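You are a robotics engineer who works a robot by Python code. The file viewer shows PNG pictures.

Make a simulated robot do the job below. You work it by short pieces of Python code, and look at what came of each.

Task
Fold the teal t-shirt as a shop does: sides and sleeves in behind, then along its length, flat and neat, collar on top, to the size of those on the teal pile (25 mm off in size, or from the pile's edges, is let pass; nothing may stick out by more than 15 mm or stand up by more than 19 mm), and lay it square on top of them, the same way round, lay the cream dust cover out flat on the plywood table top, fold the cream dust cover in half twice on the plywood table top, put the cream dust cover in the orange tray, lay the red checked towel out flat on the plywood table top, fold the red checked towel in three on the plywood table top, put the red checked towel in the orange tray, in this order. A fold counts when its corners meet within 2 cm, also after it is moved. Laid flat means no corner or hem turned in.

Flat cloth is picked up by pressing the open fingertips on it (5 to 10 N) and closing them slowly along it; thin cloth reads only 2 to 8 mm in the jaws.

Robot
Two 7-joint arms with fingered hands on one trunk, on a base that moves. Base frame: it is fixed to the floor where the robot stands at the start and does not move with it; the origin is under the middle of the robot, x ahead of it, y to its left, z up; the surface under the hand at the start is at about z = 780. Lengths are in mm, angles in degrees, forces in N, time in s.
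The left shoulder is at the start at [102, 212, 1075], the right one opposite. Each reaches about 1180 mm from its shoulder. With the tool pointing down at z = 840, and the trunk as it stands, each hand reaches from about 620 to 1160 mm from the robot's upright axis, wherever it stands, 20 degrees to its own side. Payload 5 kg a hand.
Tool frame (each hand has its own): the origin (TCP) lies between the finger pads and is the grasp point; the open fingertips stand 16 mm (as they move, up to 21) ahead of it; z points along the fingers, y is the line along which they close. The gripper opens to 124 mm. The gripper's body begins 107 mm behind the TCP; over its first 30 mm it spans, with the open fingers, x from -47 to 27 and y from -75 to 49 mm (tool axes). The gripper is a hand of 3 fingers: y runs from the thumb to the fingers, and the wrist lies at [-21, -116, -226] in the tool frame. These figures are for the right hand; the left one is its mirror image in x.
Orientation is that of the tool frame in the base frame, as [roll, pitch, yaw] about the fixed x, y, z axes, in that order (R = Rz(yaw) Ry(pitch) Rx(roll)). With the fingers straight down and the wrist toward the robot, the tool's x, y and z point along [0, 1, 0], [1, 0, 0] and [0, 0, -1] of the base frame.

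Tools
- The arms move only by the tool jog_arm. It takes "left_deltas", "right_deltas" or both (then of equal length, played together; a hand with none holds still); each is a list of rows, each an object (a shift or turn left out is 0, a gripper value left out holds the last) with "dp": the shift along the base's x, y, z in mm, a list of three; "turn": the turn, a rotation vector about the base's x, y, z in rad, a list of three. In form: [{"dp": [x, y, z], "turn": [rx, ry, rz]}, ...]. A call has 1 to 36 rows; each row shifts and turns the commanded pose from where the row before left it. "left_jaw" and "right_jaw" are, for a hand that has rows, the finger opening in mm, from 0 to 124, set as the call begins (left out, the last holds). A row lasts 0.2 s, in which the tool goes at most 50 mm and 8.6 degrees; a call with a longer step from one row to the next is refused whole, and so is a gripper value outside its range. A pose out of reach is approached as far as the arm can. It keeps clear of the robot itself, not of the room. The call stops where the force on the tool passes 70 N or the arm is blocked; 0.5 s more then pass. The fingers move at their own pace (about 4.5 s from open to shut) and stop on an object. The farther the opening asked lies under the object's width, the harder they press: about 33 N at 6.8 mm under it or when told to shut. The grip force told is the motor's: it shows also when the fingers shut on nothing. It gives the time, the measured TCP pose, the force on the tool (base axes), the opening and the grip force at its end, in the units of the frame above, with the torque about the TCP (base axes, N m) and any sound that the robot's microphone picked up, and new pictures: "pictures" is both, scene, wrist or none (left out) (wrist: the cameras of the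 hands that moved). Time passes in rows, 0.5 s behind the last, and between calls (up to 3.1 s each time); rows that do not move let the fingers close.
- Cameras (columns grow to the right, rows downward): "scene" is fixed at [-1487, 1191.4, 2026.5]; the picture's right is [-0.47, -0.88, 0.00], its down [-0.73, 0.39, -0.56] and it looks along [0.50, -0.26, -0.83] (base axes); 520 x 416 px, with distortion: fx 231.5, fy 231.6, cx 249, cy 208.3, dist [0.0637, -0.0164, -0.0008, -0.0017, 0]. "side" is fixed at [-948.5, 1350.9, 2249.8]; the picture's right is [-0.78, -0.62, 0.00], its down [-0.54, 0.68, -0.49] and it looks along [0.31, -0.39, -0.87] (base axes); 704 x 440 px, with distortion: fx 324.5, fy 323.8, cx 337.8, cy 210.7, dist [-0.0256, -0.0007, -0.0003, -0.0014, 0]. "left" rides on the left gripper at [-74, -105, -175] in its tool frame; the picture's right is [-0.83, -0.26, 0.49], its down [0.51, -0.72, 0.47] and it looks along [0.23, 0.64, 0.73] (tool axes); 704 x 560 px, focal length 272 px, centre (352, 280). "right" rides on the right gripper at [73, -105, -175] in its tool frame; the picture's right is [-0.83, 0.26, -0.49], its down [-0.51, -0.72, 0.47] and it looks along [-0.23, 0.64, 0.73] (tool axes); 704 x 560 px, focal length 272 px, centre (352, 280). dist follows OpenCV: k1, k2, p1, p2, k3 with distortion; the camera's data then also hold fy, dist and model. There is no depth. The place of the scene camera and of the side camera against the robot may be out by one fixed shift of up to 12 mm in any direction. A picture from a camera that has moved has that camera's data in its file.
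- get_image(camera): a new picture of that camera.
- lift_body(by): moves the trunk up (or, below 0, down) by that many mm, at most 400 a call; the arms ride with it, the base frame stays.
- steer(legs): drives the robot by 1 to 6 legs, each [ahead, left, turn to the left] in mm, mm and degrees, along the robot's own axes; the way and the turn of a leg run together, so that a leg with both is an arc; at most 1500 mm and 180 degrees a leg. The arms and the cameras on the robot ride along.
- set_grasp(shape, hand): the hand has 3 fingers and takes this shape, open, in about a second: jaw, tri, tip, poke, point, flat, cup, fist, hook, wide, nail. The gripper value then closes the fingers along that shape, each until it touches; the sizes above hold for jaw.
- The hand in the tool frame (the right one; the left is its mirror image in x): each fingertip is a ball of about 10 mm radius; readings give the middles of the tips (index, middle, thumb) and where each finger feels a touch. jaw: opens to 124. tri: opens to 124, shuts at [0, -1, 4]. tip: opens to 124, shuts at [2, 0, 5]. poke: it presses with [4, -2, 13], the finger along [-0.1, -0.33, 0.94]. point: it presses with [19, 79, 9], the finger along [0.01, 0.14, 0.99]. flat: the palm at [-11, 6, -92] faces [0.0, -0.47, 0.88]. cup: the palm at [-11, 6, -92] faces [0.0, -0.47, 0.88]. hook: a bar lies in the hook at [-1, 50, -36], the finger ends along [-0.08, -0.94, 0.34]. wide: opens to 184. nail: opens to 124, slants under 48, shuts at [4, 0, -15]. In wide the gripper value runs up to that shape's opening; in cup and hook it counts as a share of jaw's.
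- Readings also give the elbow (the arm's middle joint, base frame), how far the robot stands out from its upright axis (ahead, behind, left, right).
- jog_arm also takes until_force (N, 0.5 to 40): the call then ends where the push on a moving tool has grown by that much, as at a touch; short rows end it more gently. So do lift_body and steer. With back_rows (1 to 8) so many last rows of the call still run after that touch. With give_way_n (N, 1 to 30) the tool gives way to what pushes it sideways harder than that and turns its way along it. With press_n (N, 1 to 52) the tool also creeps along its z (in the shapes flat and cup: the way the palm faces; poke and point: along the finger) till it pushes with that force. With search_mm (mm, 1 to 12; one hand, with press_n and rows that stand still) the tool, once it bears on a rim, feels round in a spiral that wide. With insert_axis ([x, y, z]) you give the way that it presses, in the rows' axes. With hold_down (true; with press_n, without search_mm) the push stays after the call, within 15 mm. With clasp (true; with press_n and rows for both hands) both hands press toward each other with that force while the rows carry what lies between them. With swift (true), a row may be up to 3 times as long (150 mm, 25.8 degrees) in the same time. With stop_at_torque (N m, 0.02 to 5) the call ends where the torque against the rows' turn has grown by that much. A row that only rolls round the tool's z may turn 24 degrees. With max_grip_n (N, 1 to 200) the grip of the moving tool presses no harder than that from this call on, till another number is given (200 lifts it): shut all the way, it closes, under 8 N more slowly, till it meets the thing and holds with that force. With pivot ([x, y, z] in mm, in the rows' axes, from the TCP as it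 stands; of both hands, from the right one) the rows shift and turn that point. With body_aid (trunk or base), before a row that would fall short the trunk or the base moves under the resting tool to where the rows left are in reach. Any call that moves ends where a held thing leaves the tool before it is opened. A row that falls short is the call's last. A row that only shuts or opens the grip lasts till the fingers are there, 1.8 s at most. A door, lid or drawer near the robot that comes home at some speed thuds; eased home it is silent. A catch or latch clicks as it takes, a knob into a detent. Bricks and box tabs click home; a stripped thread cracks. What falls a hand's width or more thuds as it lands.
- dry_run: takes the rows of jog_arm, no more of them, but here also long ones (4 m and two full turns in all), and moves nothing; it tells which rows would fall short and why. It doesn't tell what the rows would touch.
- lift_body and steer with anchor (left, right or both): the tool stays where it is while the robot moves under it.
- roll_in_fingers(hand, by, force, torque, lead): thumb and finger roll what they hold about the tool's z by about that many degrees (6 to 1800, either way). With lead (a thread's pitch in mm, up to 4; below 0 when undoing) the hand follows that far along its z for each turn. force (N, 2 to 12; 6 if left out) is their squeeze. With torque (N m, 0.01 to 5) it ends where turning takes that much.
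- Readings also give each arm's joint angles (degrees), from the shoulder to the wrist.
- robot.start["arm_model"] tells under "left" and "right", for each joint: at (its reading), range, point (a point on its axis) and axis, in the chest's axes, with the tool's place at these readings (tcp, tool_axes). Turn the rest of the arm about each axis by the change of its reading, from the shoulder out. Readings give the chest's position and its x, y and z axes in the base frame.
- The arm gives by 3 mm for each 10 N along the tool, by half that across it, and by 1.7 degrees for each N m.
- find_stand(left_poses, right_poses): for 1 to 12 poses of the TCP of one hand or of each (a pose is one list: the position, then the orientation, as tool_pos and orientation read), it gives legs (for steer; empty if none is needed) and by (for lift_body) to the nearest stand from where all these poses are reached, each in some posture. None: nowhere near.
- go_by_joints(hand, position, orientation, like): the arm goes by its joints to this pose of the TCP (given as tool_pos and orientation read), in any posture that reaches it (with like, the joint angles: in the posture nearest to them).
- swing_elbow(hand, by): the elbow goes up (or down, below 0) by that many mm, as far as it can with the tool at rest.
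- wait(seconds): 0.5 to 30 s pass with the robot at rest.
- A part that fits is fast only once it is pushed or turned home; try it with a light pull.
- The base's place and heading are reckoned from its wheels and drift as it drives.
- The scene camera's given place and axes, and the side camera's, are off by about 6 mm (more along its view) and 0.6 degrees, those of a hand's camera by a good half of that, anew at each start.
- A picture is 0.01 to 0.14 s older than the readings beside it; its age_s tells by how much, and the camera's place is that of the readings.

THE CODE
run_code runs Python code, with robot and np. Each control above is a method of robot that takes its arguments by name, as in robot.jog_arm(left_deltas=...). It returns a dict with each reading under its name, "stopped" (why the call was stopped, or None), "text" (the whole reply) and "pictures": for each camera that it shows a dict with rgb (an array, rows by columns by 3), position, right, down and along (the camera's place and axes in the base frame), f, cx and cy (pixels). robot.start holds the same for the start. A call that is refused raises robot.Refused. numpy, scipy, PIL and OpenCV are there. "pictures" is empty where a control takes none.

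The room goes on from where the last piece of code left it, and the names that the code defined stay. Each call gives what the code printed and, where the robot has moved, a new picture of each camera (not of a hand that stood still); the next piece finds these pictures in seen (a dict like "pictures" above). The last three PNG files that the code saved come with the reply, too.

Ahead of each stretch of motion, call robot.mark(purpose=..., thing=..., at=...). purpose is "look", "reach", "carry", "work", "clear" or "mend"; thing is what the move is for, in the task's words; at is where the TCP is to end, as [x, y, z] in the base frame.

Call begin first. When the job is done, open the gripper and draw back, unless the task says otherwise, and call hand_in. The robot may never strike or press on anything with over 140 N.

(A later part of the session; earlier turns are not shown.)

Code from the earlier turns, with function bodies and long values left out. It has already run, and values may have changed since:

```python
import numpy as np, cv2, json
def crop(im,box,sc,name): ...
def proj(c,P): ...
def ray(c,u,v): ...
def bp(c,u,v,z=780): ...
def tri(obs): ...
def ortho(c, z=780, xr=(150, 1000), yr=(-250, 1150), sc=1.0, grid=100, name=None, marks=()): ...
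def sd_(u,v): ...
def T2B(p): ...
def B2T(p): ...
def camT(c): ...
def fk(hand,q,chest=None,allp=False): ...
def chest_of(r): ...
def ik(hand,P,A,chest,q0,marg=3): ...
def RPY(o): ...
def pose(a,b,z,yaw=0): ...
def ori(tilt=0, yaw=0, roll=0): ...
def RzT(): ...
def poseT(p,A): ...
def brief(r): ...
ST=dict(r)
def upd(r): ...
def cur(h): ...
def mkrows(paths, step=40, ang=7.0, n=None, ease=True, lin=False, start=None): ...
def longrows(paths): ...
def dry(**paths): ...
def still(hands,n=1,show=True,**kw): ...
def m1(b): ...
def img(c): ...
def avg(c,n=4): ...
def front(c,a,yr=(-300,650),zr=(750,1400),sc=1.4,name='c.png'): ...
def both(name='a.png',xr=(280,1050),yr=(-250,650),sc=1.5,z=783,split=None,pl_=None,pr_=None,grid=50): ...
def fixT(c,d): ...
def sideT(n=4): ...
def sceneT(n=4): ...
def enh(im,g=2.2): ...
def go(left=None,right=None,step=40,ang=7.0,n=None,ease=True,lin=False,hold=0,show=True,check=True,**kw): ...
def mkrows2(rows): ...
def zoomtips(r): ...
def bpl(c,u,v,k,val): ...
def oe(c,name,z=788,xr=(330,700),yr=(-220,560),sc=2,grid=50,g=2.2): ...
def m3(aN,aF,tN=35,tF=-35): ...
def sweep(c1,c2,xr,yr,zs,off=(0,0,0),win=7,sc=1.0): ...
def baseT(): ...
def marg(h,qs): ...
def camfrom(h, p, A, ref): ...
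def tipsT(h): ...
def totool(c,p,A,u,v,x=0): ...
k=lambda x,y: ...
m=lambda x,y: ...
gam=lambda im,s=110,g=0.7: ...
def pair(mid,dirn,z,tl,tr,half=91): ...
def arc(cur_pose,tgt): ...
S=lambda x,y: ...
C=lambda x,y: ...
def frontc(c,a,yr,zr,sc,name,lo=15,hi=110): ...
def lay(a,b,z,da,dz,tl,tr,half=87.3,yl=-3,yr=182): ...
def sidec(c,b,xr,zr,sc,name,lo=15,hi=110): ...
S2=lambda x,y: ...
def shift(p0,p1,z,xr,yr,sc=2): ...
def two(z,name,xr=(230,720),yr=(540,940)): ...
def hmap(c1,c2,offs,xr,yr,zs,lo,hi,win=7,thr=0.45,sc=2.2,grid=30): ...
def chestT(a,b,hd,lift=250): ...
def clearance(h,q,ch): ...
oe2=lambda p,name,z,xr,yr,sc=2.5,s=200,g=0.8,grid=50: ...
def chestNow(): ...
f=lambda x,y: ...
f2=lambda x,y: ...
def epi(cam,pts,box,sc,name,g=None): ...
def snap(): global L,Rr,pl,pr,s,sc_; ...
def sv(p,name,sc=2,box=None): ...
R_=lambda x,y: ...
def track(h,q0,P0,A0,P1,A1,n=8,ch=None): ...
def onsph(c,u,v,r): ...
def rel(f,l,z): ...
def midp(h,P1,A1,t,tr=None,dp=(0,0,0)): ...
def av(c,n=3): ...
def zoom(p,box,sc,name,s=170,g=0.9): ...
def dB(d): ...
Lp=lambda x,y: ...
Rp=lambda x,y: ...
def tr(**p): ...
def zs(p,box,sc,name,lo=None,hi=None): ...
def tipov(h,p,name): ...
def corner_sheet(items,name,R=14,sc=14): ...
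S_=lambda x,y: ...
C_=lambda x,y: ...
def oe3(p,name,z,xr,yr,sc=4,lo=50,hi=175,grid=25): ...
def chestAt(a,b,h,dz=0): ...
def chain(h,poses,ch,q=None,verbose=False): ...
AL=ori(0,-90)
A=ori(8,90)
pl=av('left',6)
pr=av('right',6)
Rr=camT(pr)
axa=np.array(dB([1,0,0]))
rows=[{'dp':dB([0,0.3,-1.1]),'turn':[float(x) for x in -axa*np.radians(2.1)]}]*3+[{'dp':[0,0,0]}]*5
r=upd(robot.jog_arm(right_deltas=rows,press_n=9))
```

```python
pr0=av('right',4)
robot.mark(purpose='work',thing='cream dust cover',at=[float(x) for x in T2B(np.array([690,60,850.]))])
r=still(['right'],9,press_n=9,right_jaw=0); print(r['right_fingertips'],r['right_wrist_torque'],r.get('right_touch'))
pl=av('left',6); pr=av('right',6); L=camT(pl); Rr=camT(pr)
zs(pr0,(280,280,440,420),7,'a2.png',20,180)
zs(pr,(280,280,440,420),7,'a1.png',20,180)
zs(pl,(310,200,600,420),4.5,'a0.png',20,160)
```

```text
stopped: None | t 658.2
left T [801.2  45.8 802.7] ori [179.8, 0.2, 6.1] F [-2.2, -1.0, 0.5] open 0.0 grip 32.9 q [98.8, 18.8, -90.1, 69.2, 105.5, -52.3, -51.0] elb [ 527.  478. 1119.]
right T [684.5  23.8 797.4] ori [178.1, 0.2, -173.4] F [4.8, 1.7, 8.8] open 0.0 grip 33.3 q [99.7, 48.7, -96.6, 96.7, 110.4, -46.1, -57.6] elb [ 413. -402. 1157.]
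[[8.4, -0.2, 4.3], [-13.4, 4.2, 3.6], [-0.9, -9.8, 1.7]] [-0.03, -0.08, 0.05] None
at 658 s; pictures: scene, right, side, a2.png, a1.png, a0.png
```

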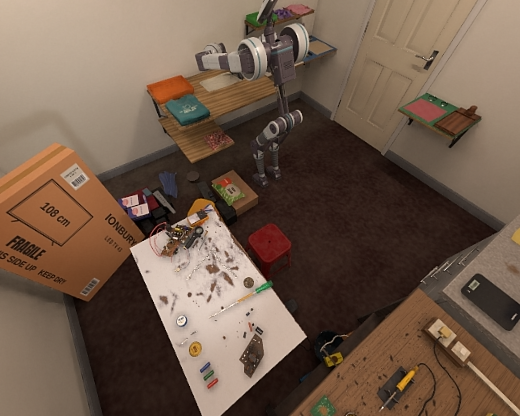

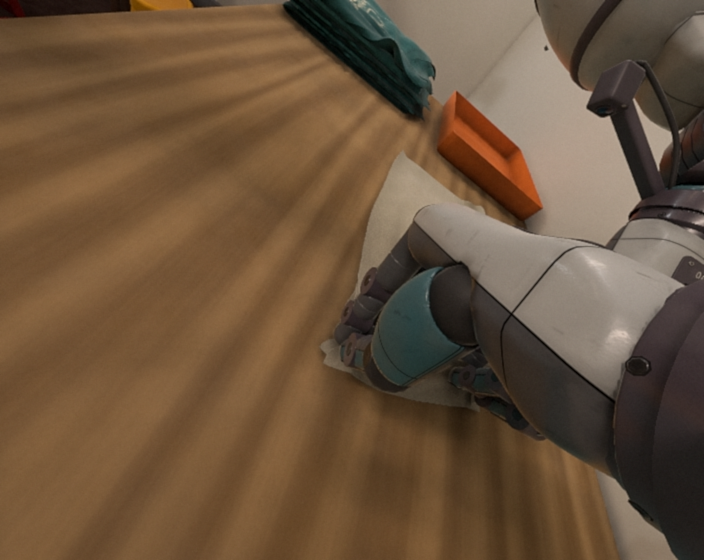

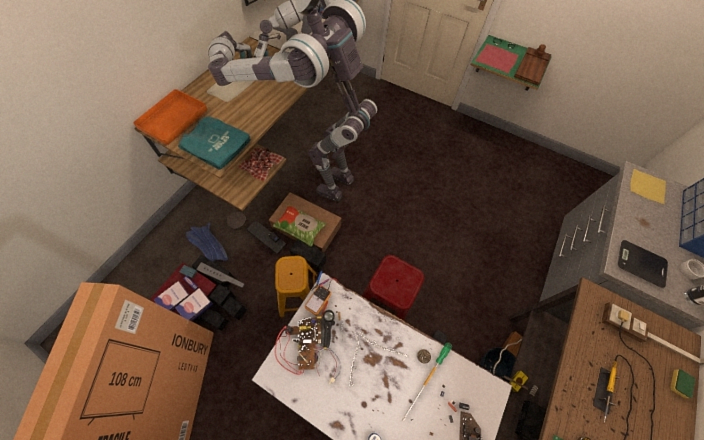

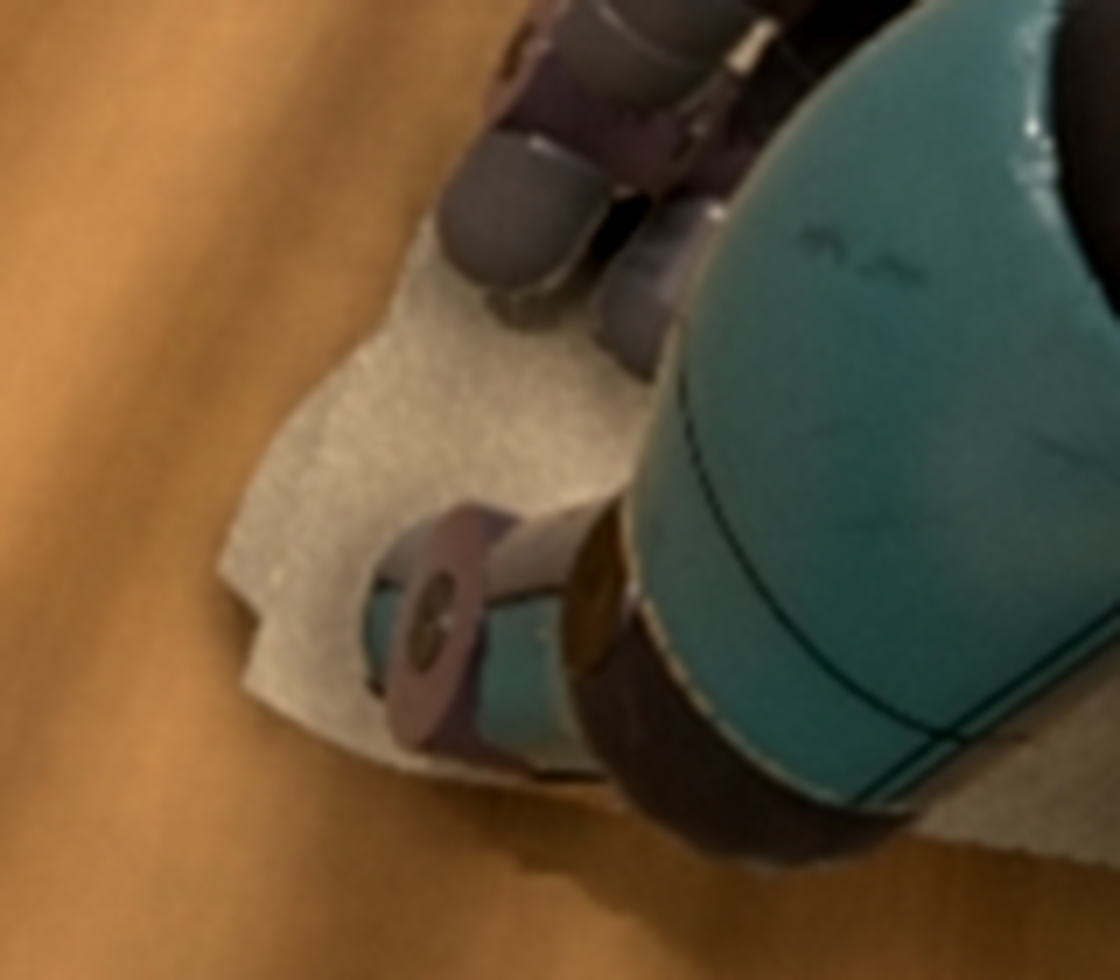

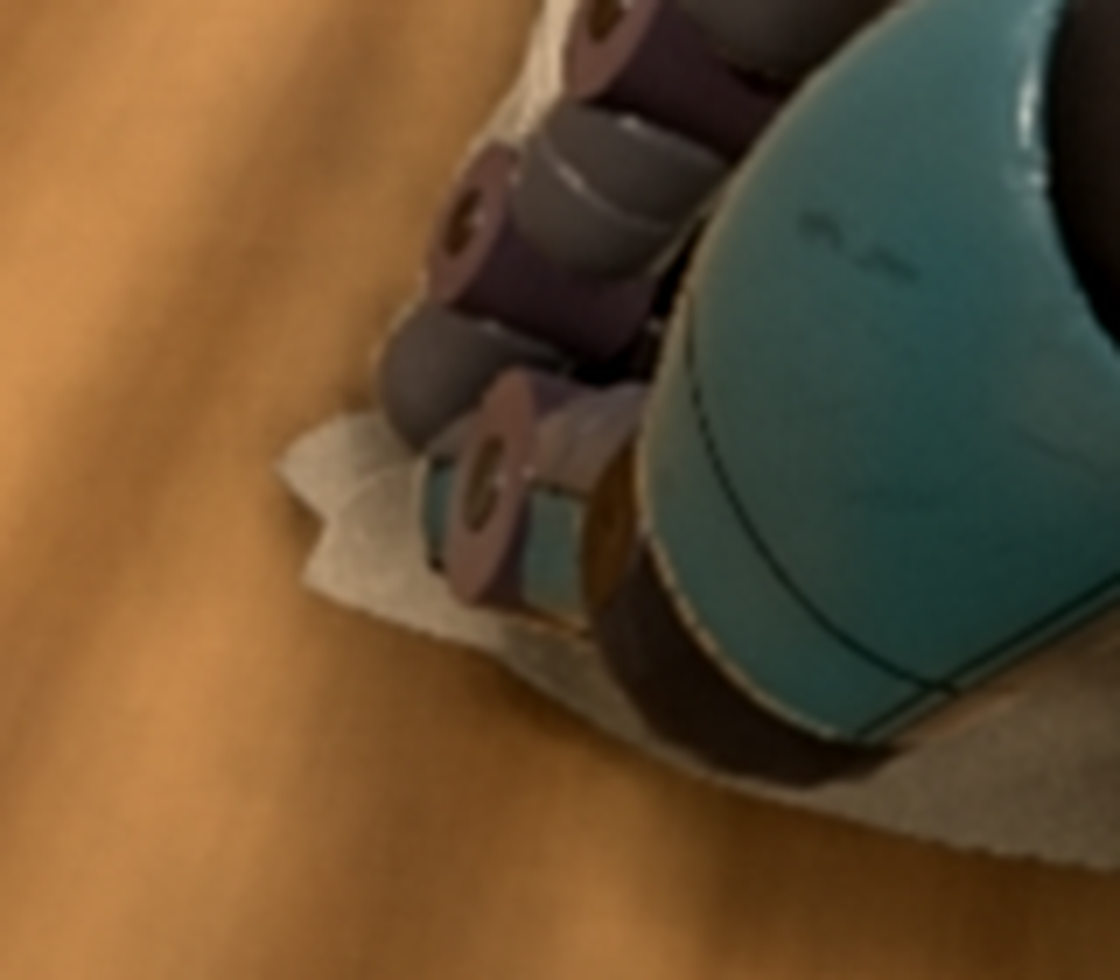

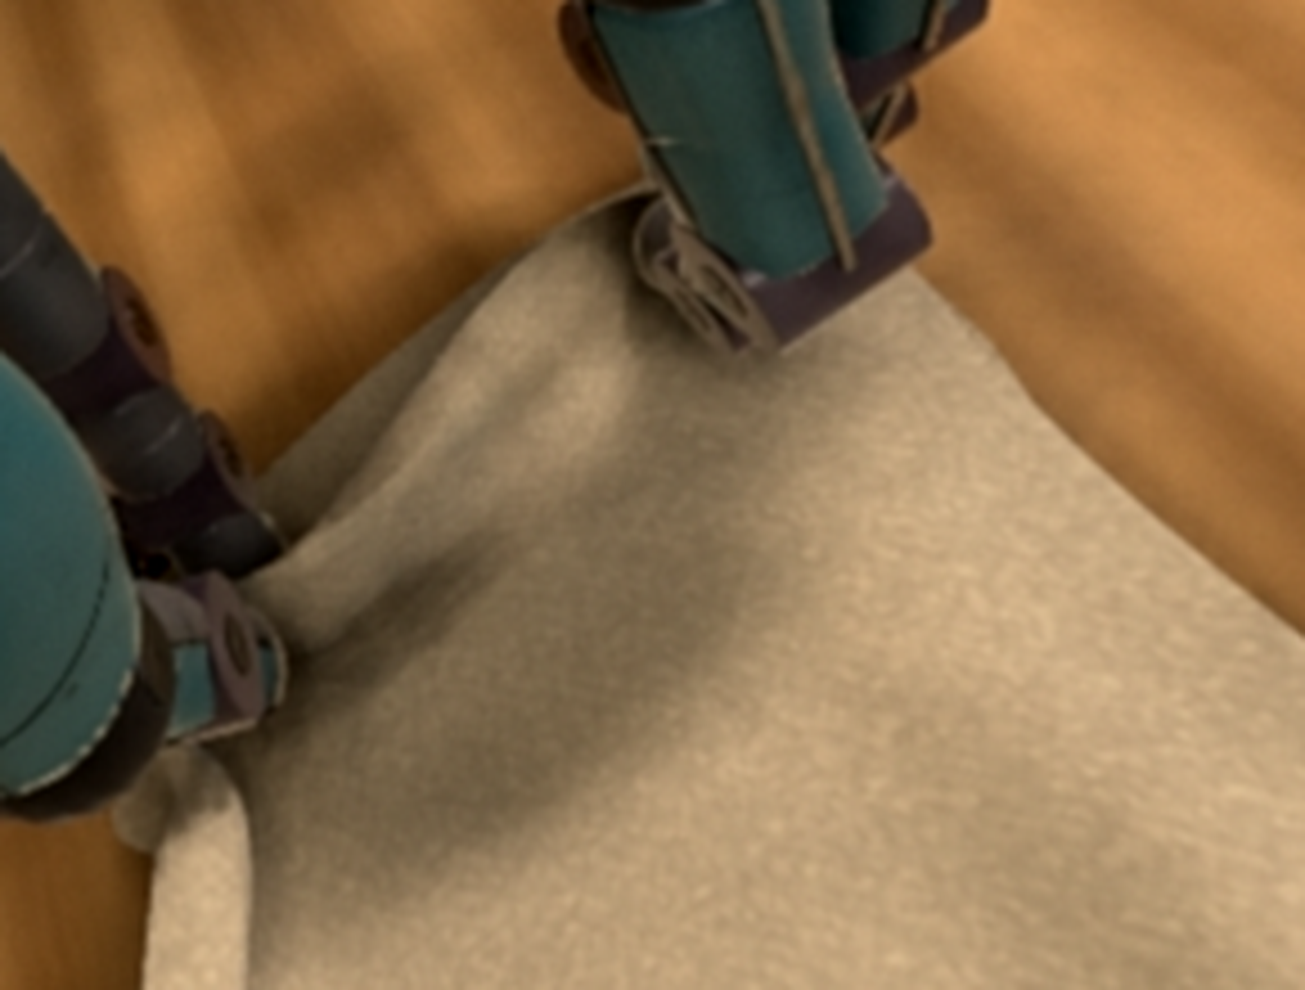

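```python
go(right=[((688,27,815),ori(1,90)),((689,40,842),ori(0,90))],left=[((799,48,816),AL),((799,58,842),AL)],step=15)
pl=av('left',6); pr=av('right',6); L=camT(pl); Rr=camT(pr)
print(ST['right_fingertips'])
zs(pr,(280,280,500,460),6,'a1.png',20,180)
zs(pl,(310,200,600,420),4.5,'a0.png',20,160)
```

```text
stopped: None | t 659.9
left T [799.9  58.2 842.6] ori [-179.7, -0.2, 6.2] F [0.5, 0.6, -0.1] open 0.0 grip 32.8 q [102.0, 21.2, -90.5, 73.2, 105.8, -53.4, -48.2] elb [ 529.  498. 1144.]
right T [687.6  39.4 838.2] ori [179.7, -0.3, -173.9] F [0.5, 0.1, 0.4] open 0.0 grip 33.0 q [104.0, 47.9, -97.2, 98.9, 108.7, -48.3, -51.1] elb [ 425. -397. 1179.]
[[8.4, -0.2, 4.3], [-12.6, 4.0, 5.7], [-0.9, -9.8, 1.7]]
at 660 s; pictures: scene, right, left, side, a1.png, a0.png
```

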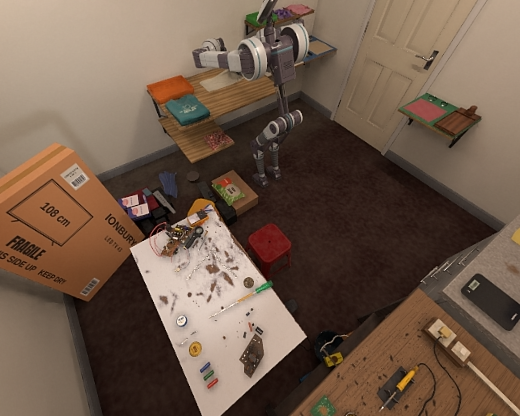

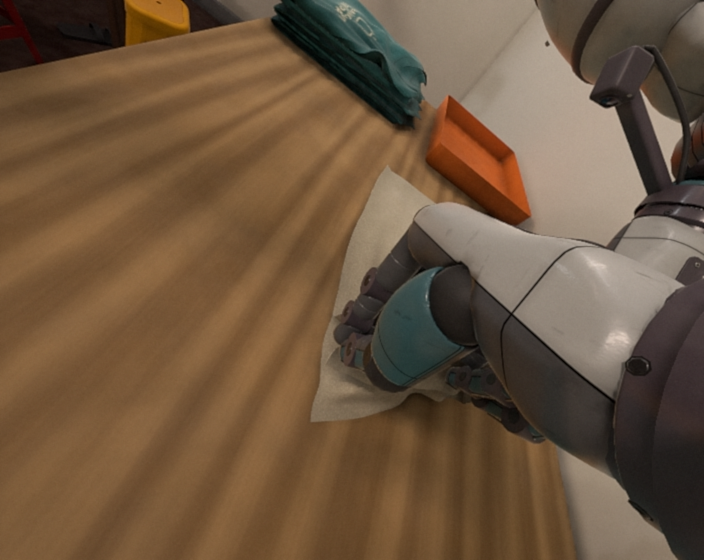

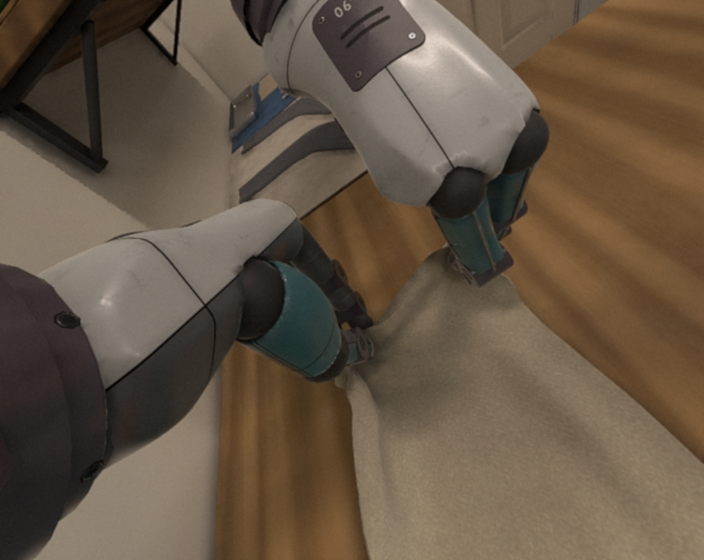

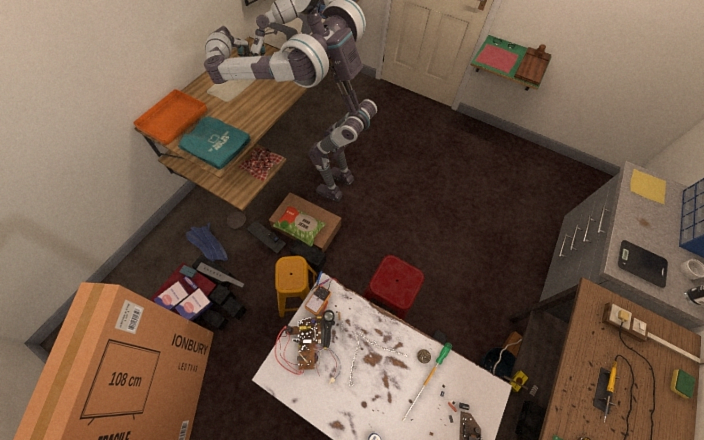

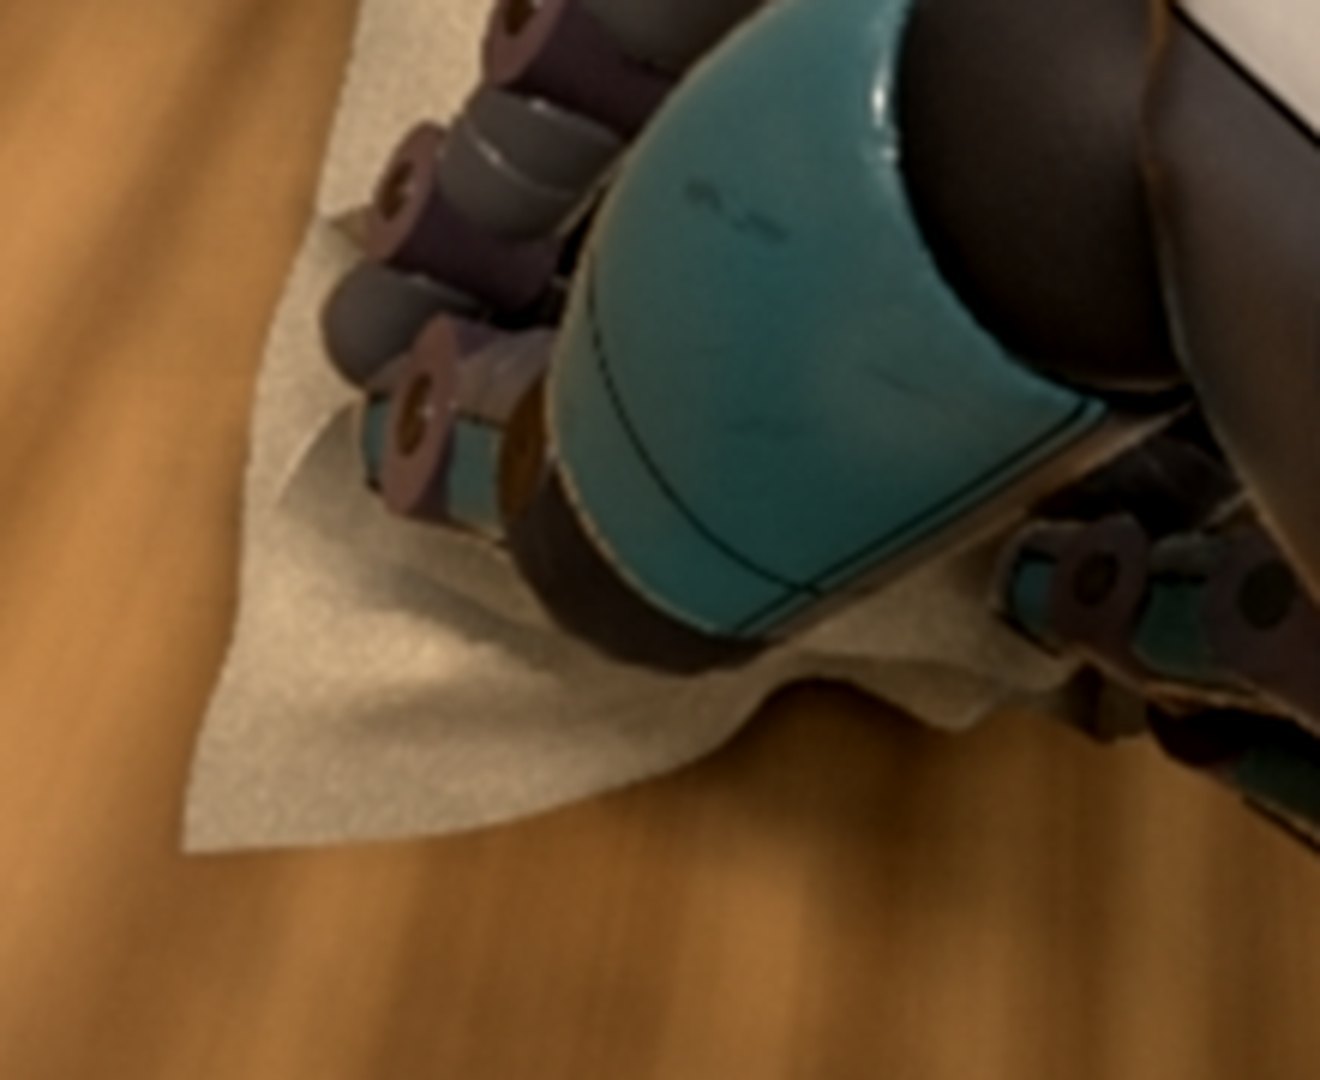

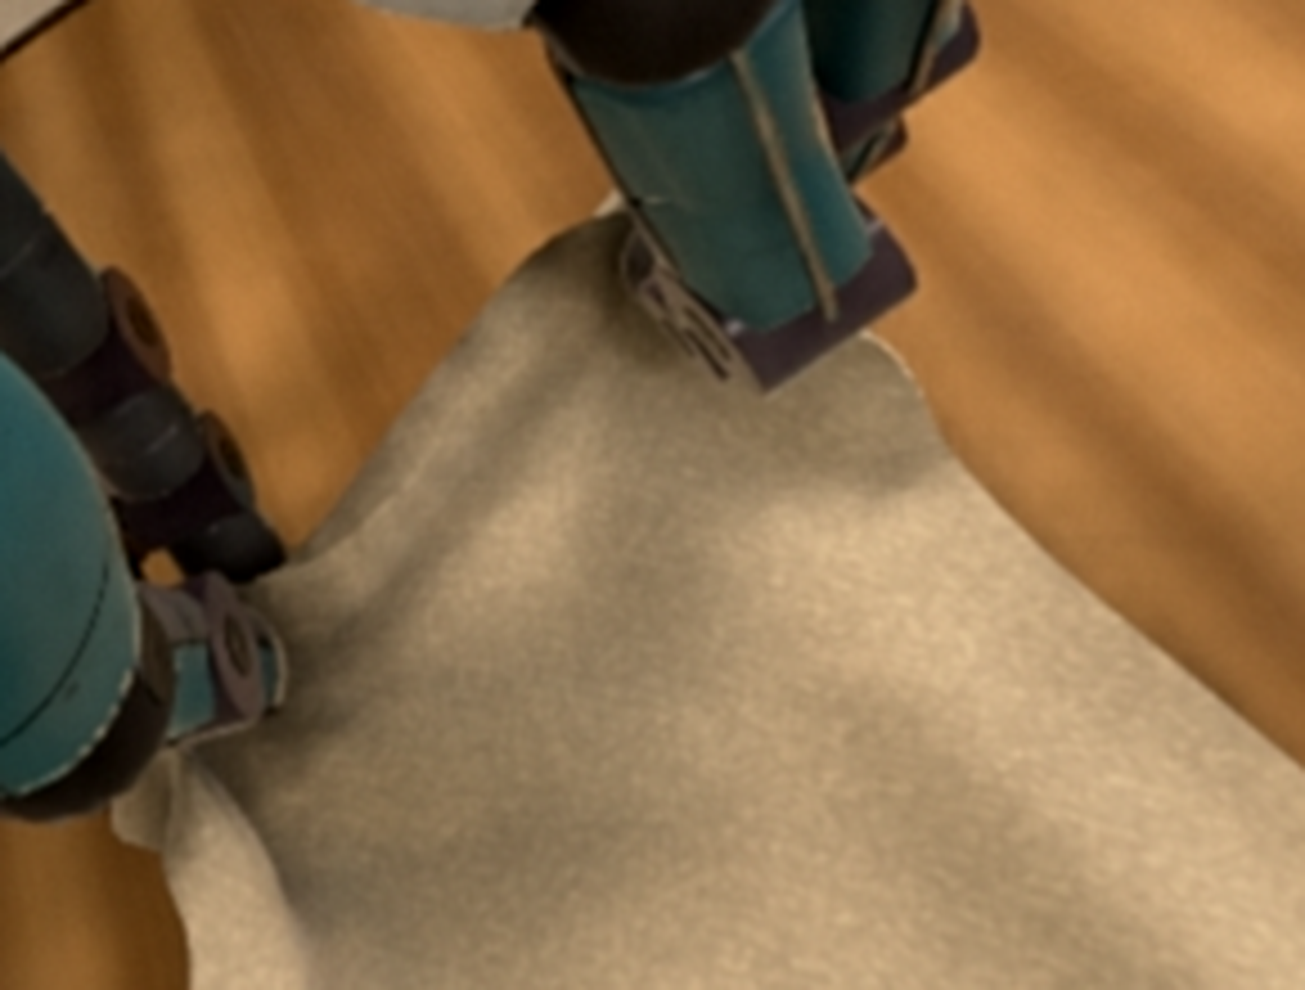

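```python
robot.mark(purpose='mend',thing='cream dust cover',at=[float(x) for x in T2B(np.array([690,42,815.]))])
go(right=[((690,44,818),ori(2.5,90))],left=[((802,47,804),AL)],step=15)
pl=av('left',6); pr=av('right',6); L=camT(pl); Rr=camT(pr)
zs(pr,(280,280,500,460),6,'a1.png',20,180)
oe3(pr,'o2.png',784,(620,860),(-50,250),lo=30,hi=190)
oe3(pl,'o1.png',784,(620,860),(-50,250),lo=20,hi=170)
```

```text
stopped: None | t 661.4
left T [802.2  46.9 803.6] ori [179.9, 0.1, 6.6] F [0.0, 0.6, 0.5] open 0.0 grip 32.9 q [99.3, 19.0, -91.0, 69.4, 105.9, -51.6, -50.6] elb [ 528.  480. 1123.]
right T [690.2  43.7 817.6] ori [178.1, 0.2, -173.9] F [0.7, -0.2, 0.1] open 0.0 grip 33.0 q [101.3, 47.4, -96.4, 97.3, 109.4, -46.4, -53.9] elb [ 423. -394. 1164.]
at 661 s; pictures: scene, right, left, side, a1.png, o2.png, o1.png
```

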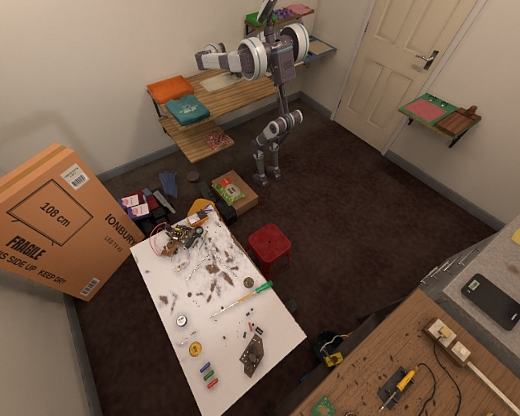

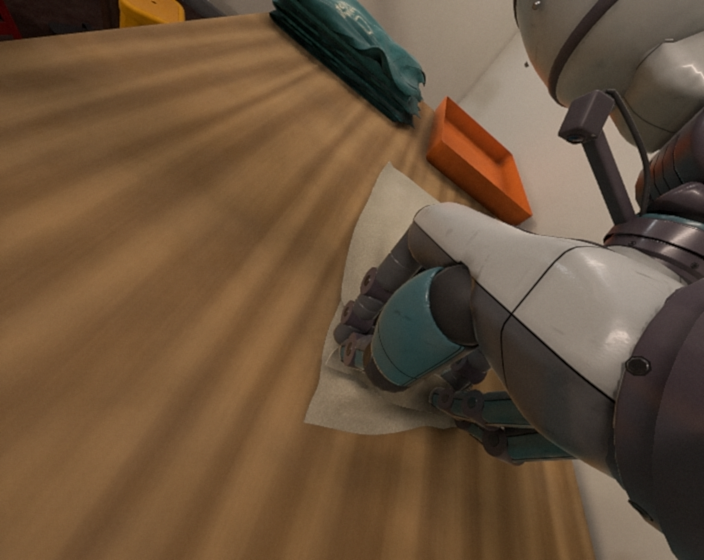

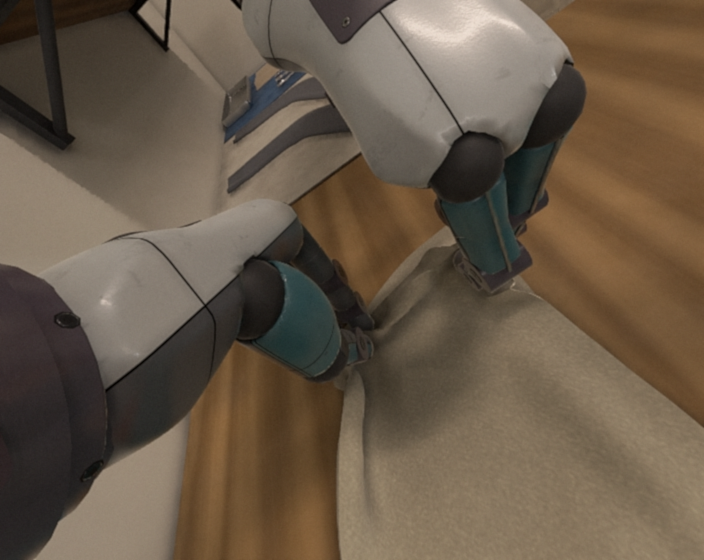

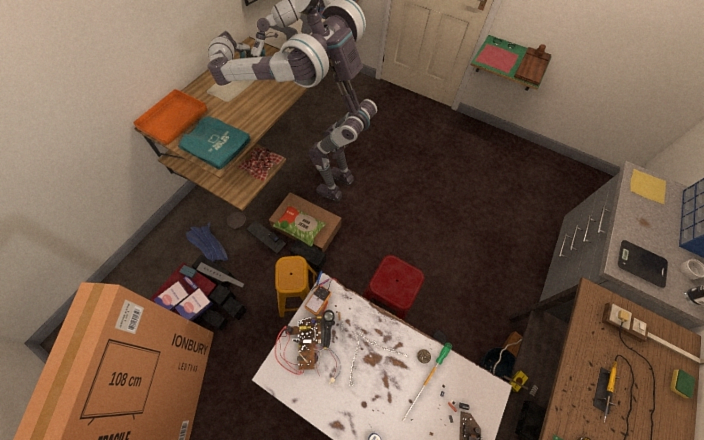

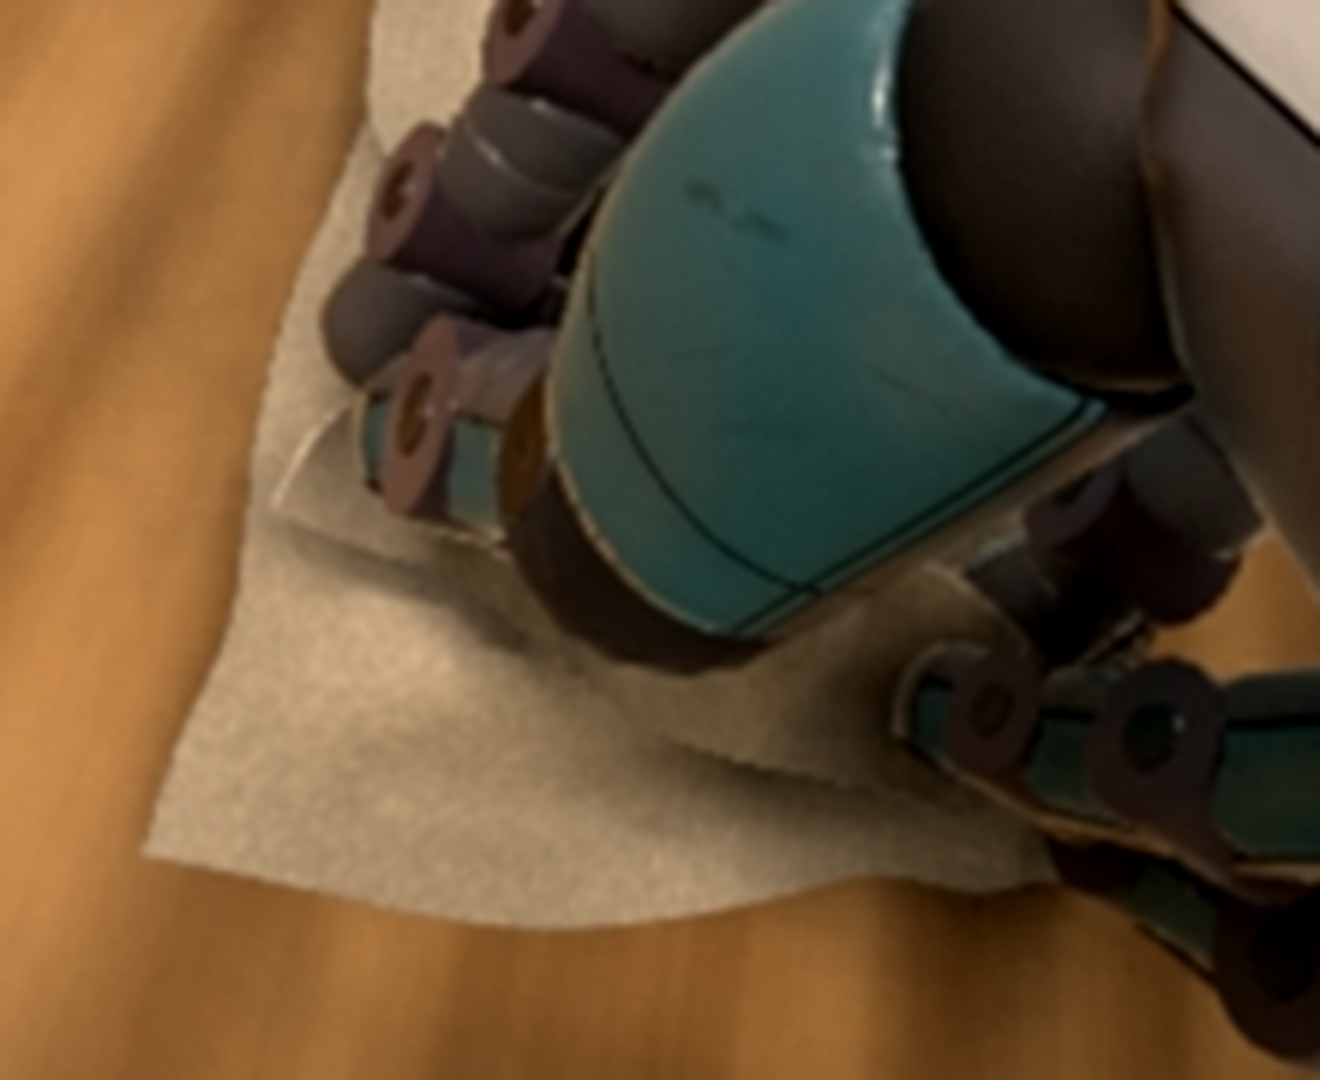

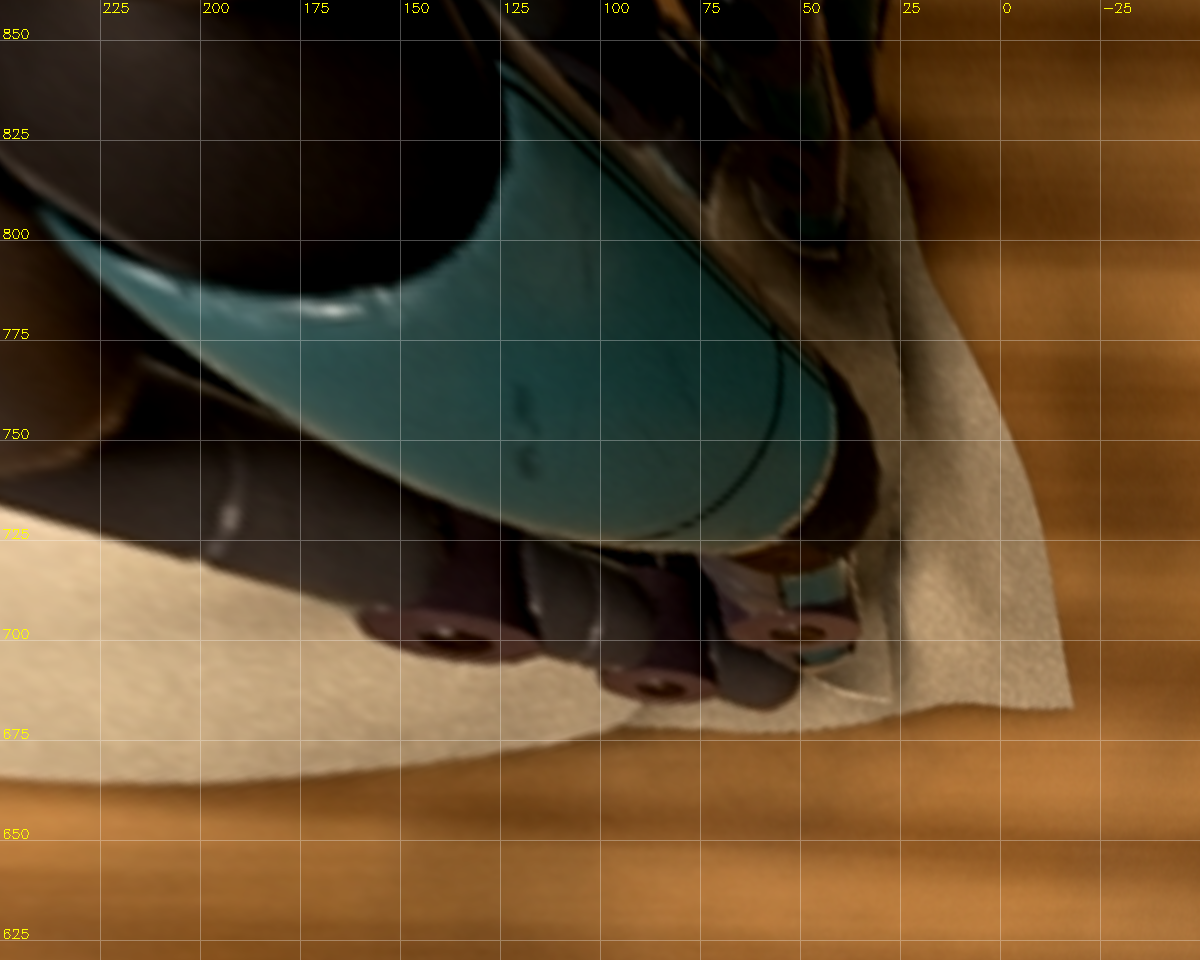

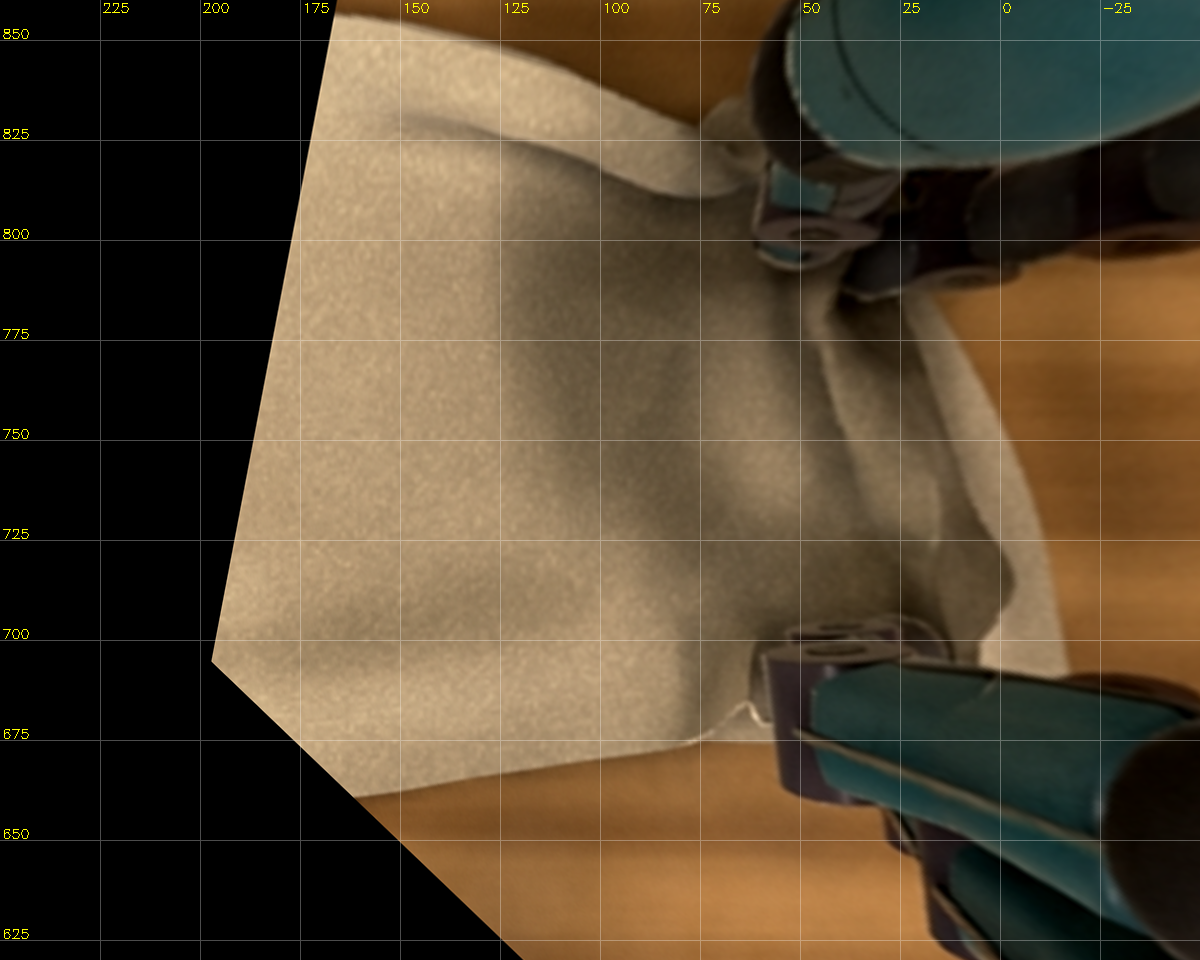

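```python
robot.mark(purpose='mend',thing='cream dust cover',at=[float(x) for x in T2B(np.array([696,32,798.]))])
A=ori(2.5,90)
go(right=[((695,34,811),A),((696,32,802),A)],step=10)
still(['right'],4,press_n=6)
r=still(['right'],10,press_n=6,right_jaw=44); print(tipsT('right'),r['right_wrist_torque'])
pl=av('left',6); pr=av('right',6); L=camT(pl); Rr=camT(pr)
zs(pr,(280,280,500,460),6,'a1.png',20,180)
oe3(pr,'o2.png',784,(620,860),(-50,250),lo=30,hi=190)
oe3(pl,'o1.png',784,(620,860),(-50,250),lo=20,hi=170)
```

```text
stopped: None | t 662.5
left T [802.4  47.1 803.5] ori [179.9, 0.1, 6.6] F [0.3, 0.5, 0.7] open 0.0 grip 32.9 q [99.3, 19.0, -91.0, 69.4, 105.9, -51.6, -50.5] elb [ 528.  480. 1123.]
right T [695.4  32.4 802. ] ori [177.2, -0.1, -173.7] F [0.5, 0.1, 0.5] open 0.0 grip 32.6 q [99.1, 47.6, -95.1, 95.0, 111.3, -46.9, -58.0] elb [ 419. -395. 1152.]
stopped: None | t 663.4
left T [801.8  47.  803.7] ori [179.9, 0.1, 6.6] F [0.6, 0.5, 0.4] open 0.0 grip 33.0 q [99.3, 19.0, -91.0, 69.4, 105.9, -51.6, -50.6] elb [ 528.  480. 1123.]
right T [695.5  32.4 798.7] ori [177.2, 0.1, -173.7] F [-0.1, -0.8, 6.3] open 0.0 grip 33.5 q [98.7, 47.5, -95.0, 94.8, 111.1, -46.7, -58.2] elb [ 419. -394. 1150.]
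stopped: None | t 666.8
left T [801.6  47.3 803.9] ori [179.9, 0.1, 6.6] F [0.6, 0.6, 0.4] open 0.0 grip 33.5 q [99.3, 19.1, -91.0, 69.5, 105.9, -51.6, -50.5] elb [ 528.  480. 1123.]
right T [695.8  32.6 799. ] ori [177.3, -0.1, -173.7] F [0.3, 1.0, 4.2] open 21.9 grip 1.0 q [98.8, 47.4, -95.0, 94.8, 111.1, -46.8, -58.1] elb [ 419. -394. 1150.]
[[687.5  54.7 795.1]
 [710.7  51.2 795.6]
 [695.4  16.6 796.6]] [-0.13, 0.05, 0.04]
at 667 s; pictures: scene, right, side, a1.png, o2.png, o1.png
```

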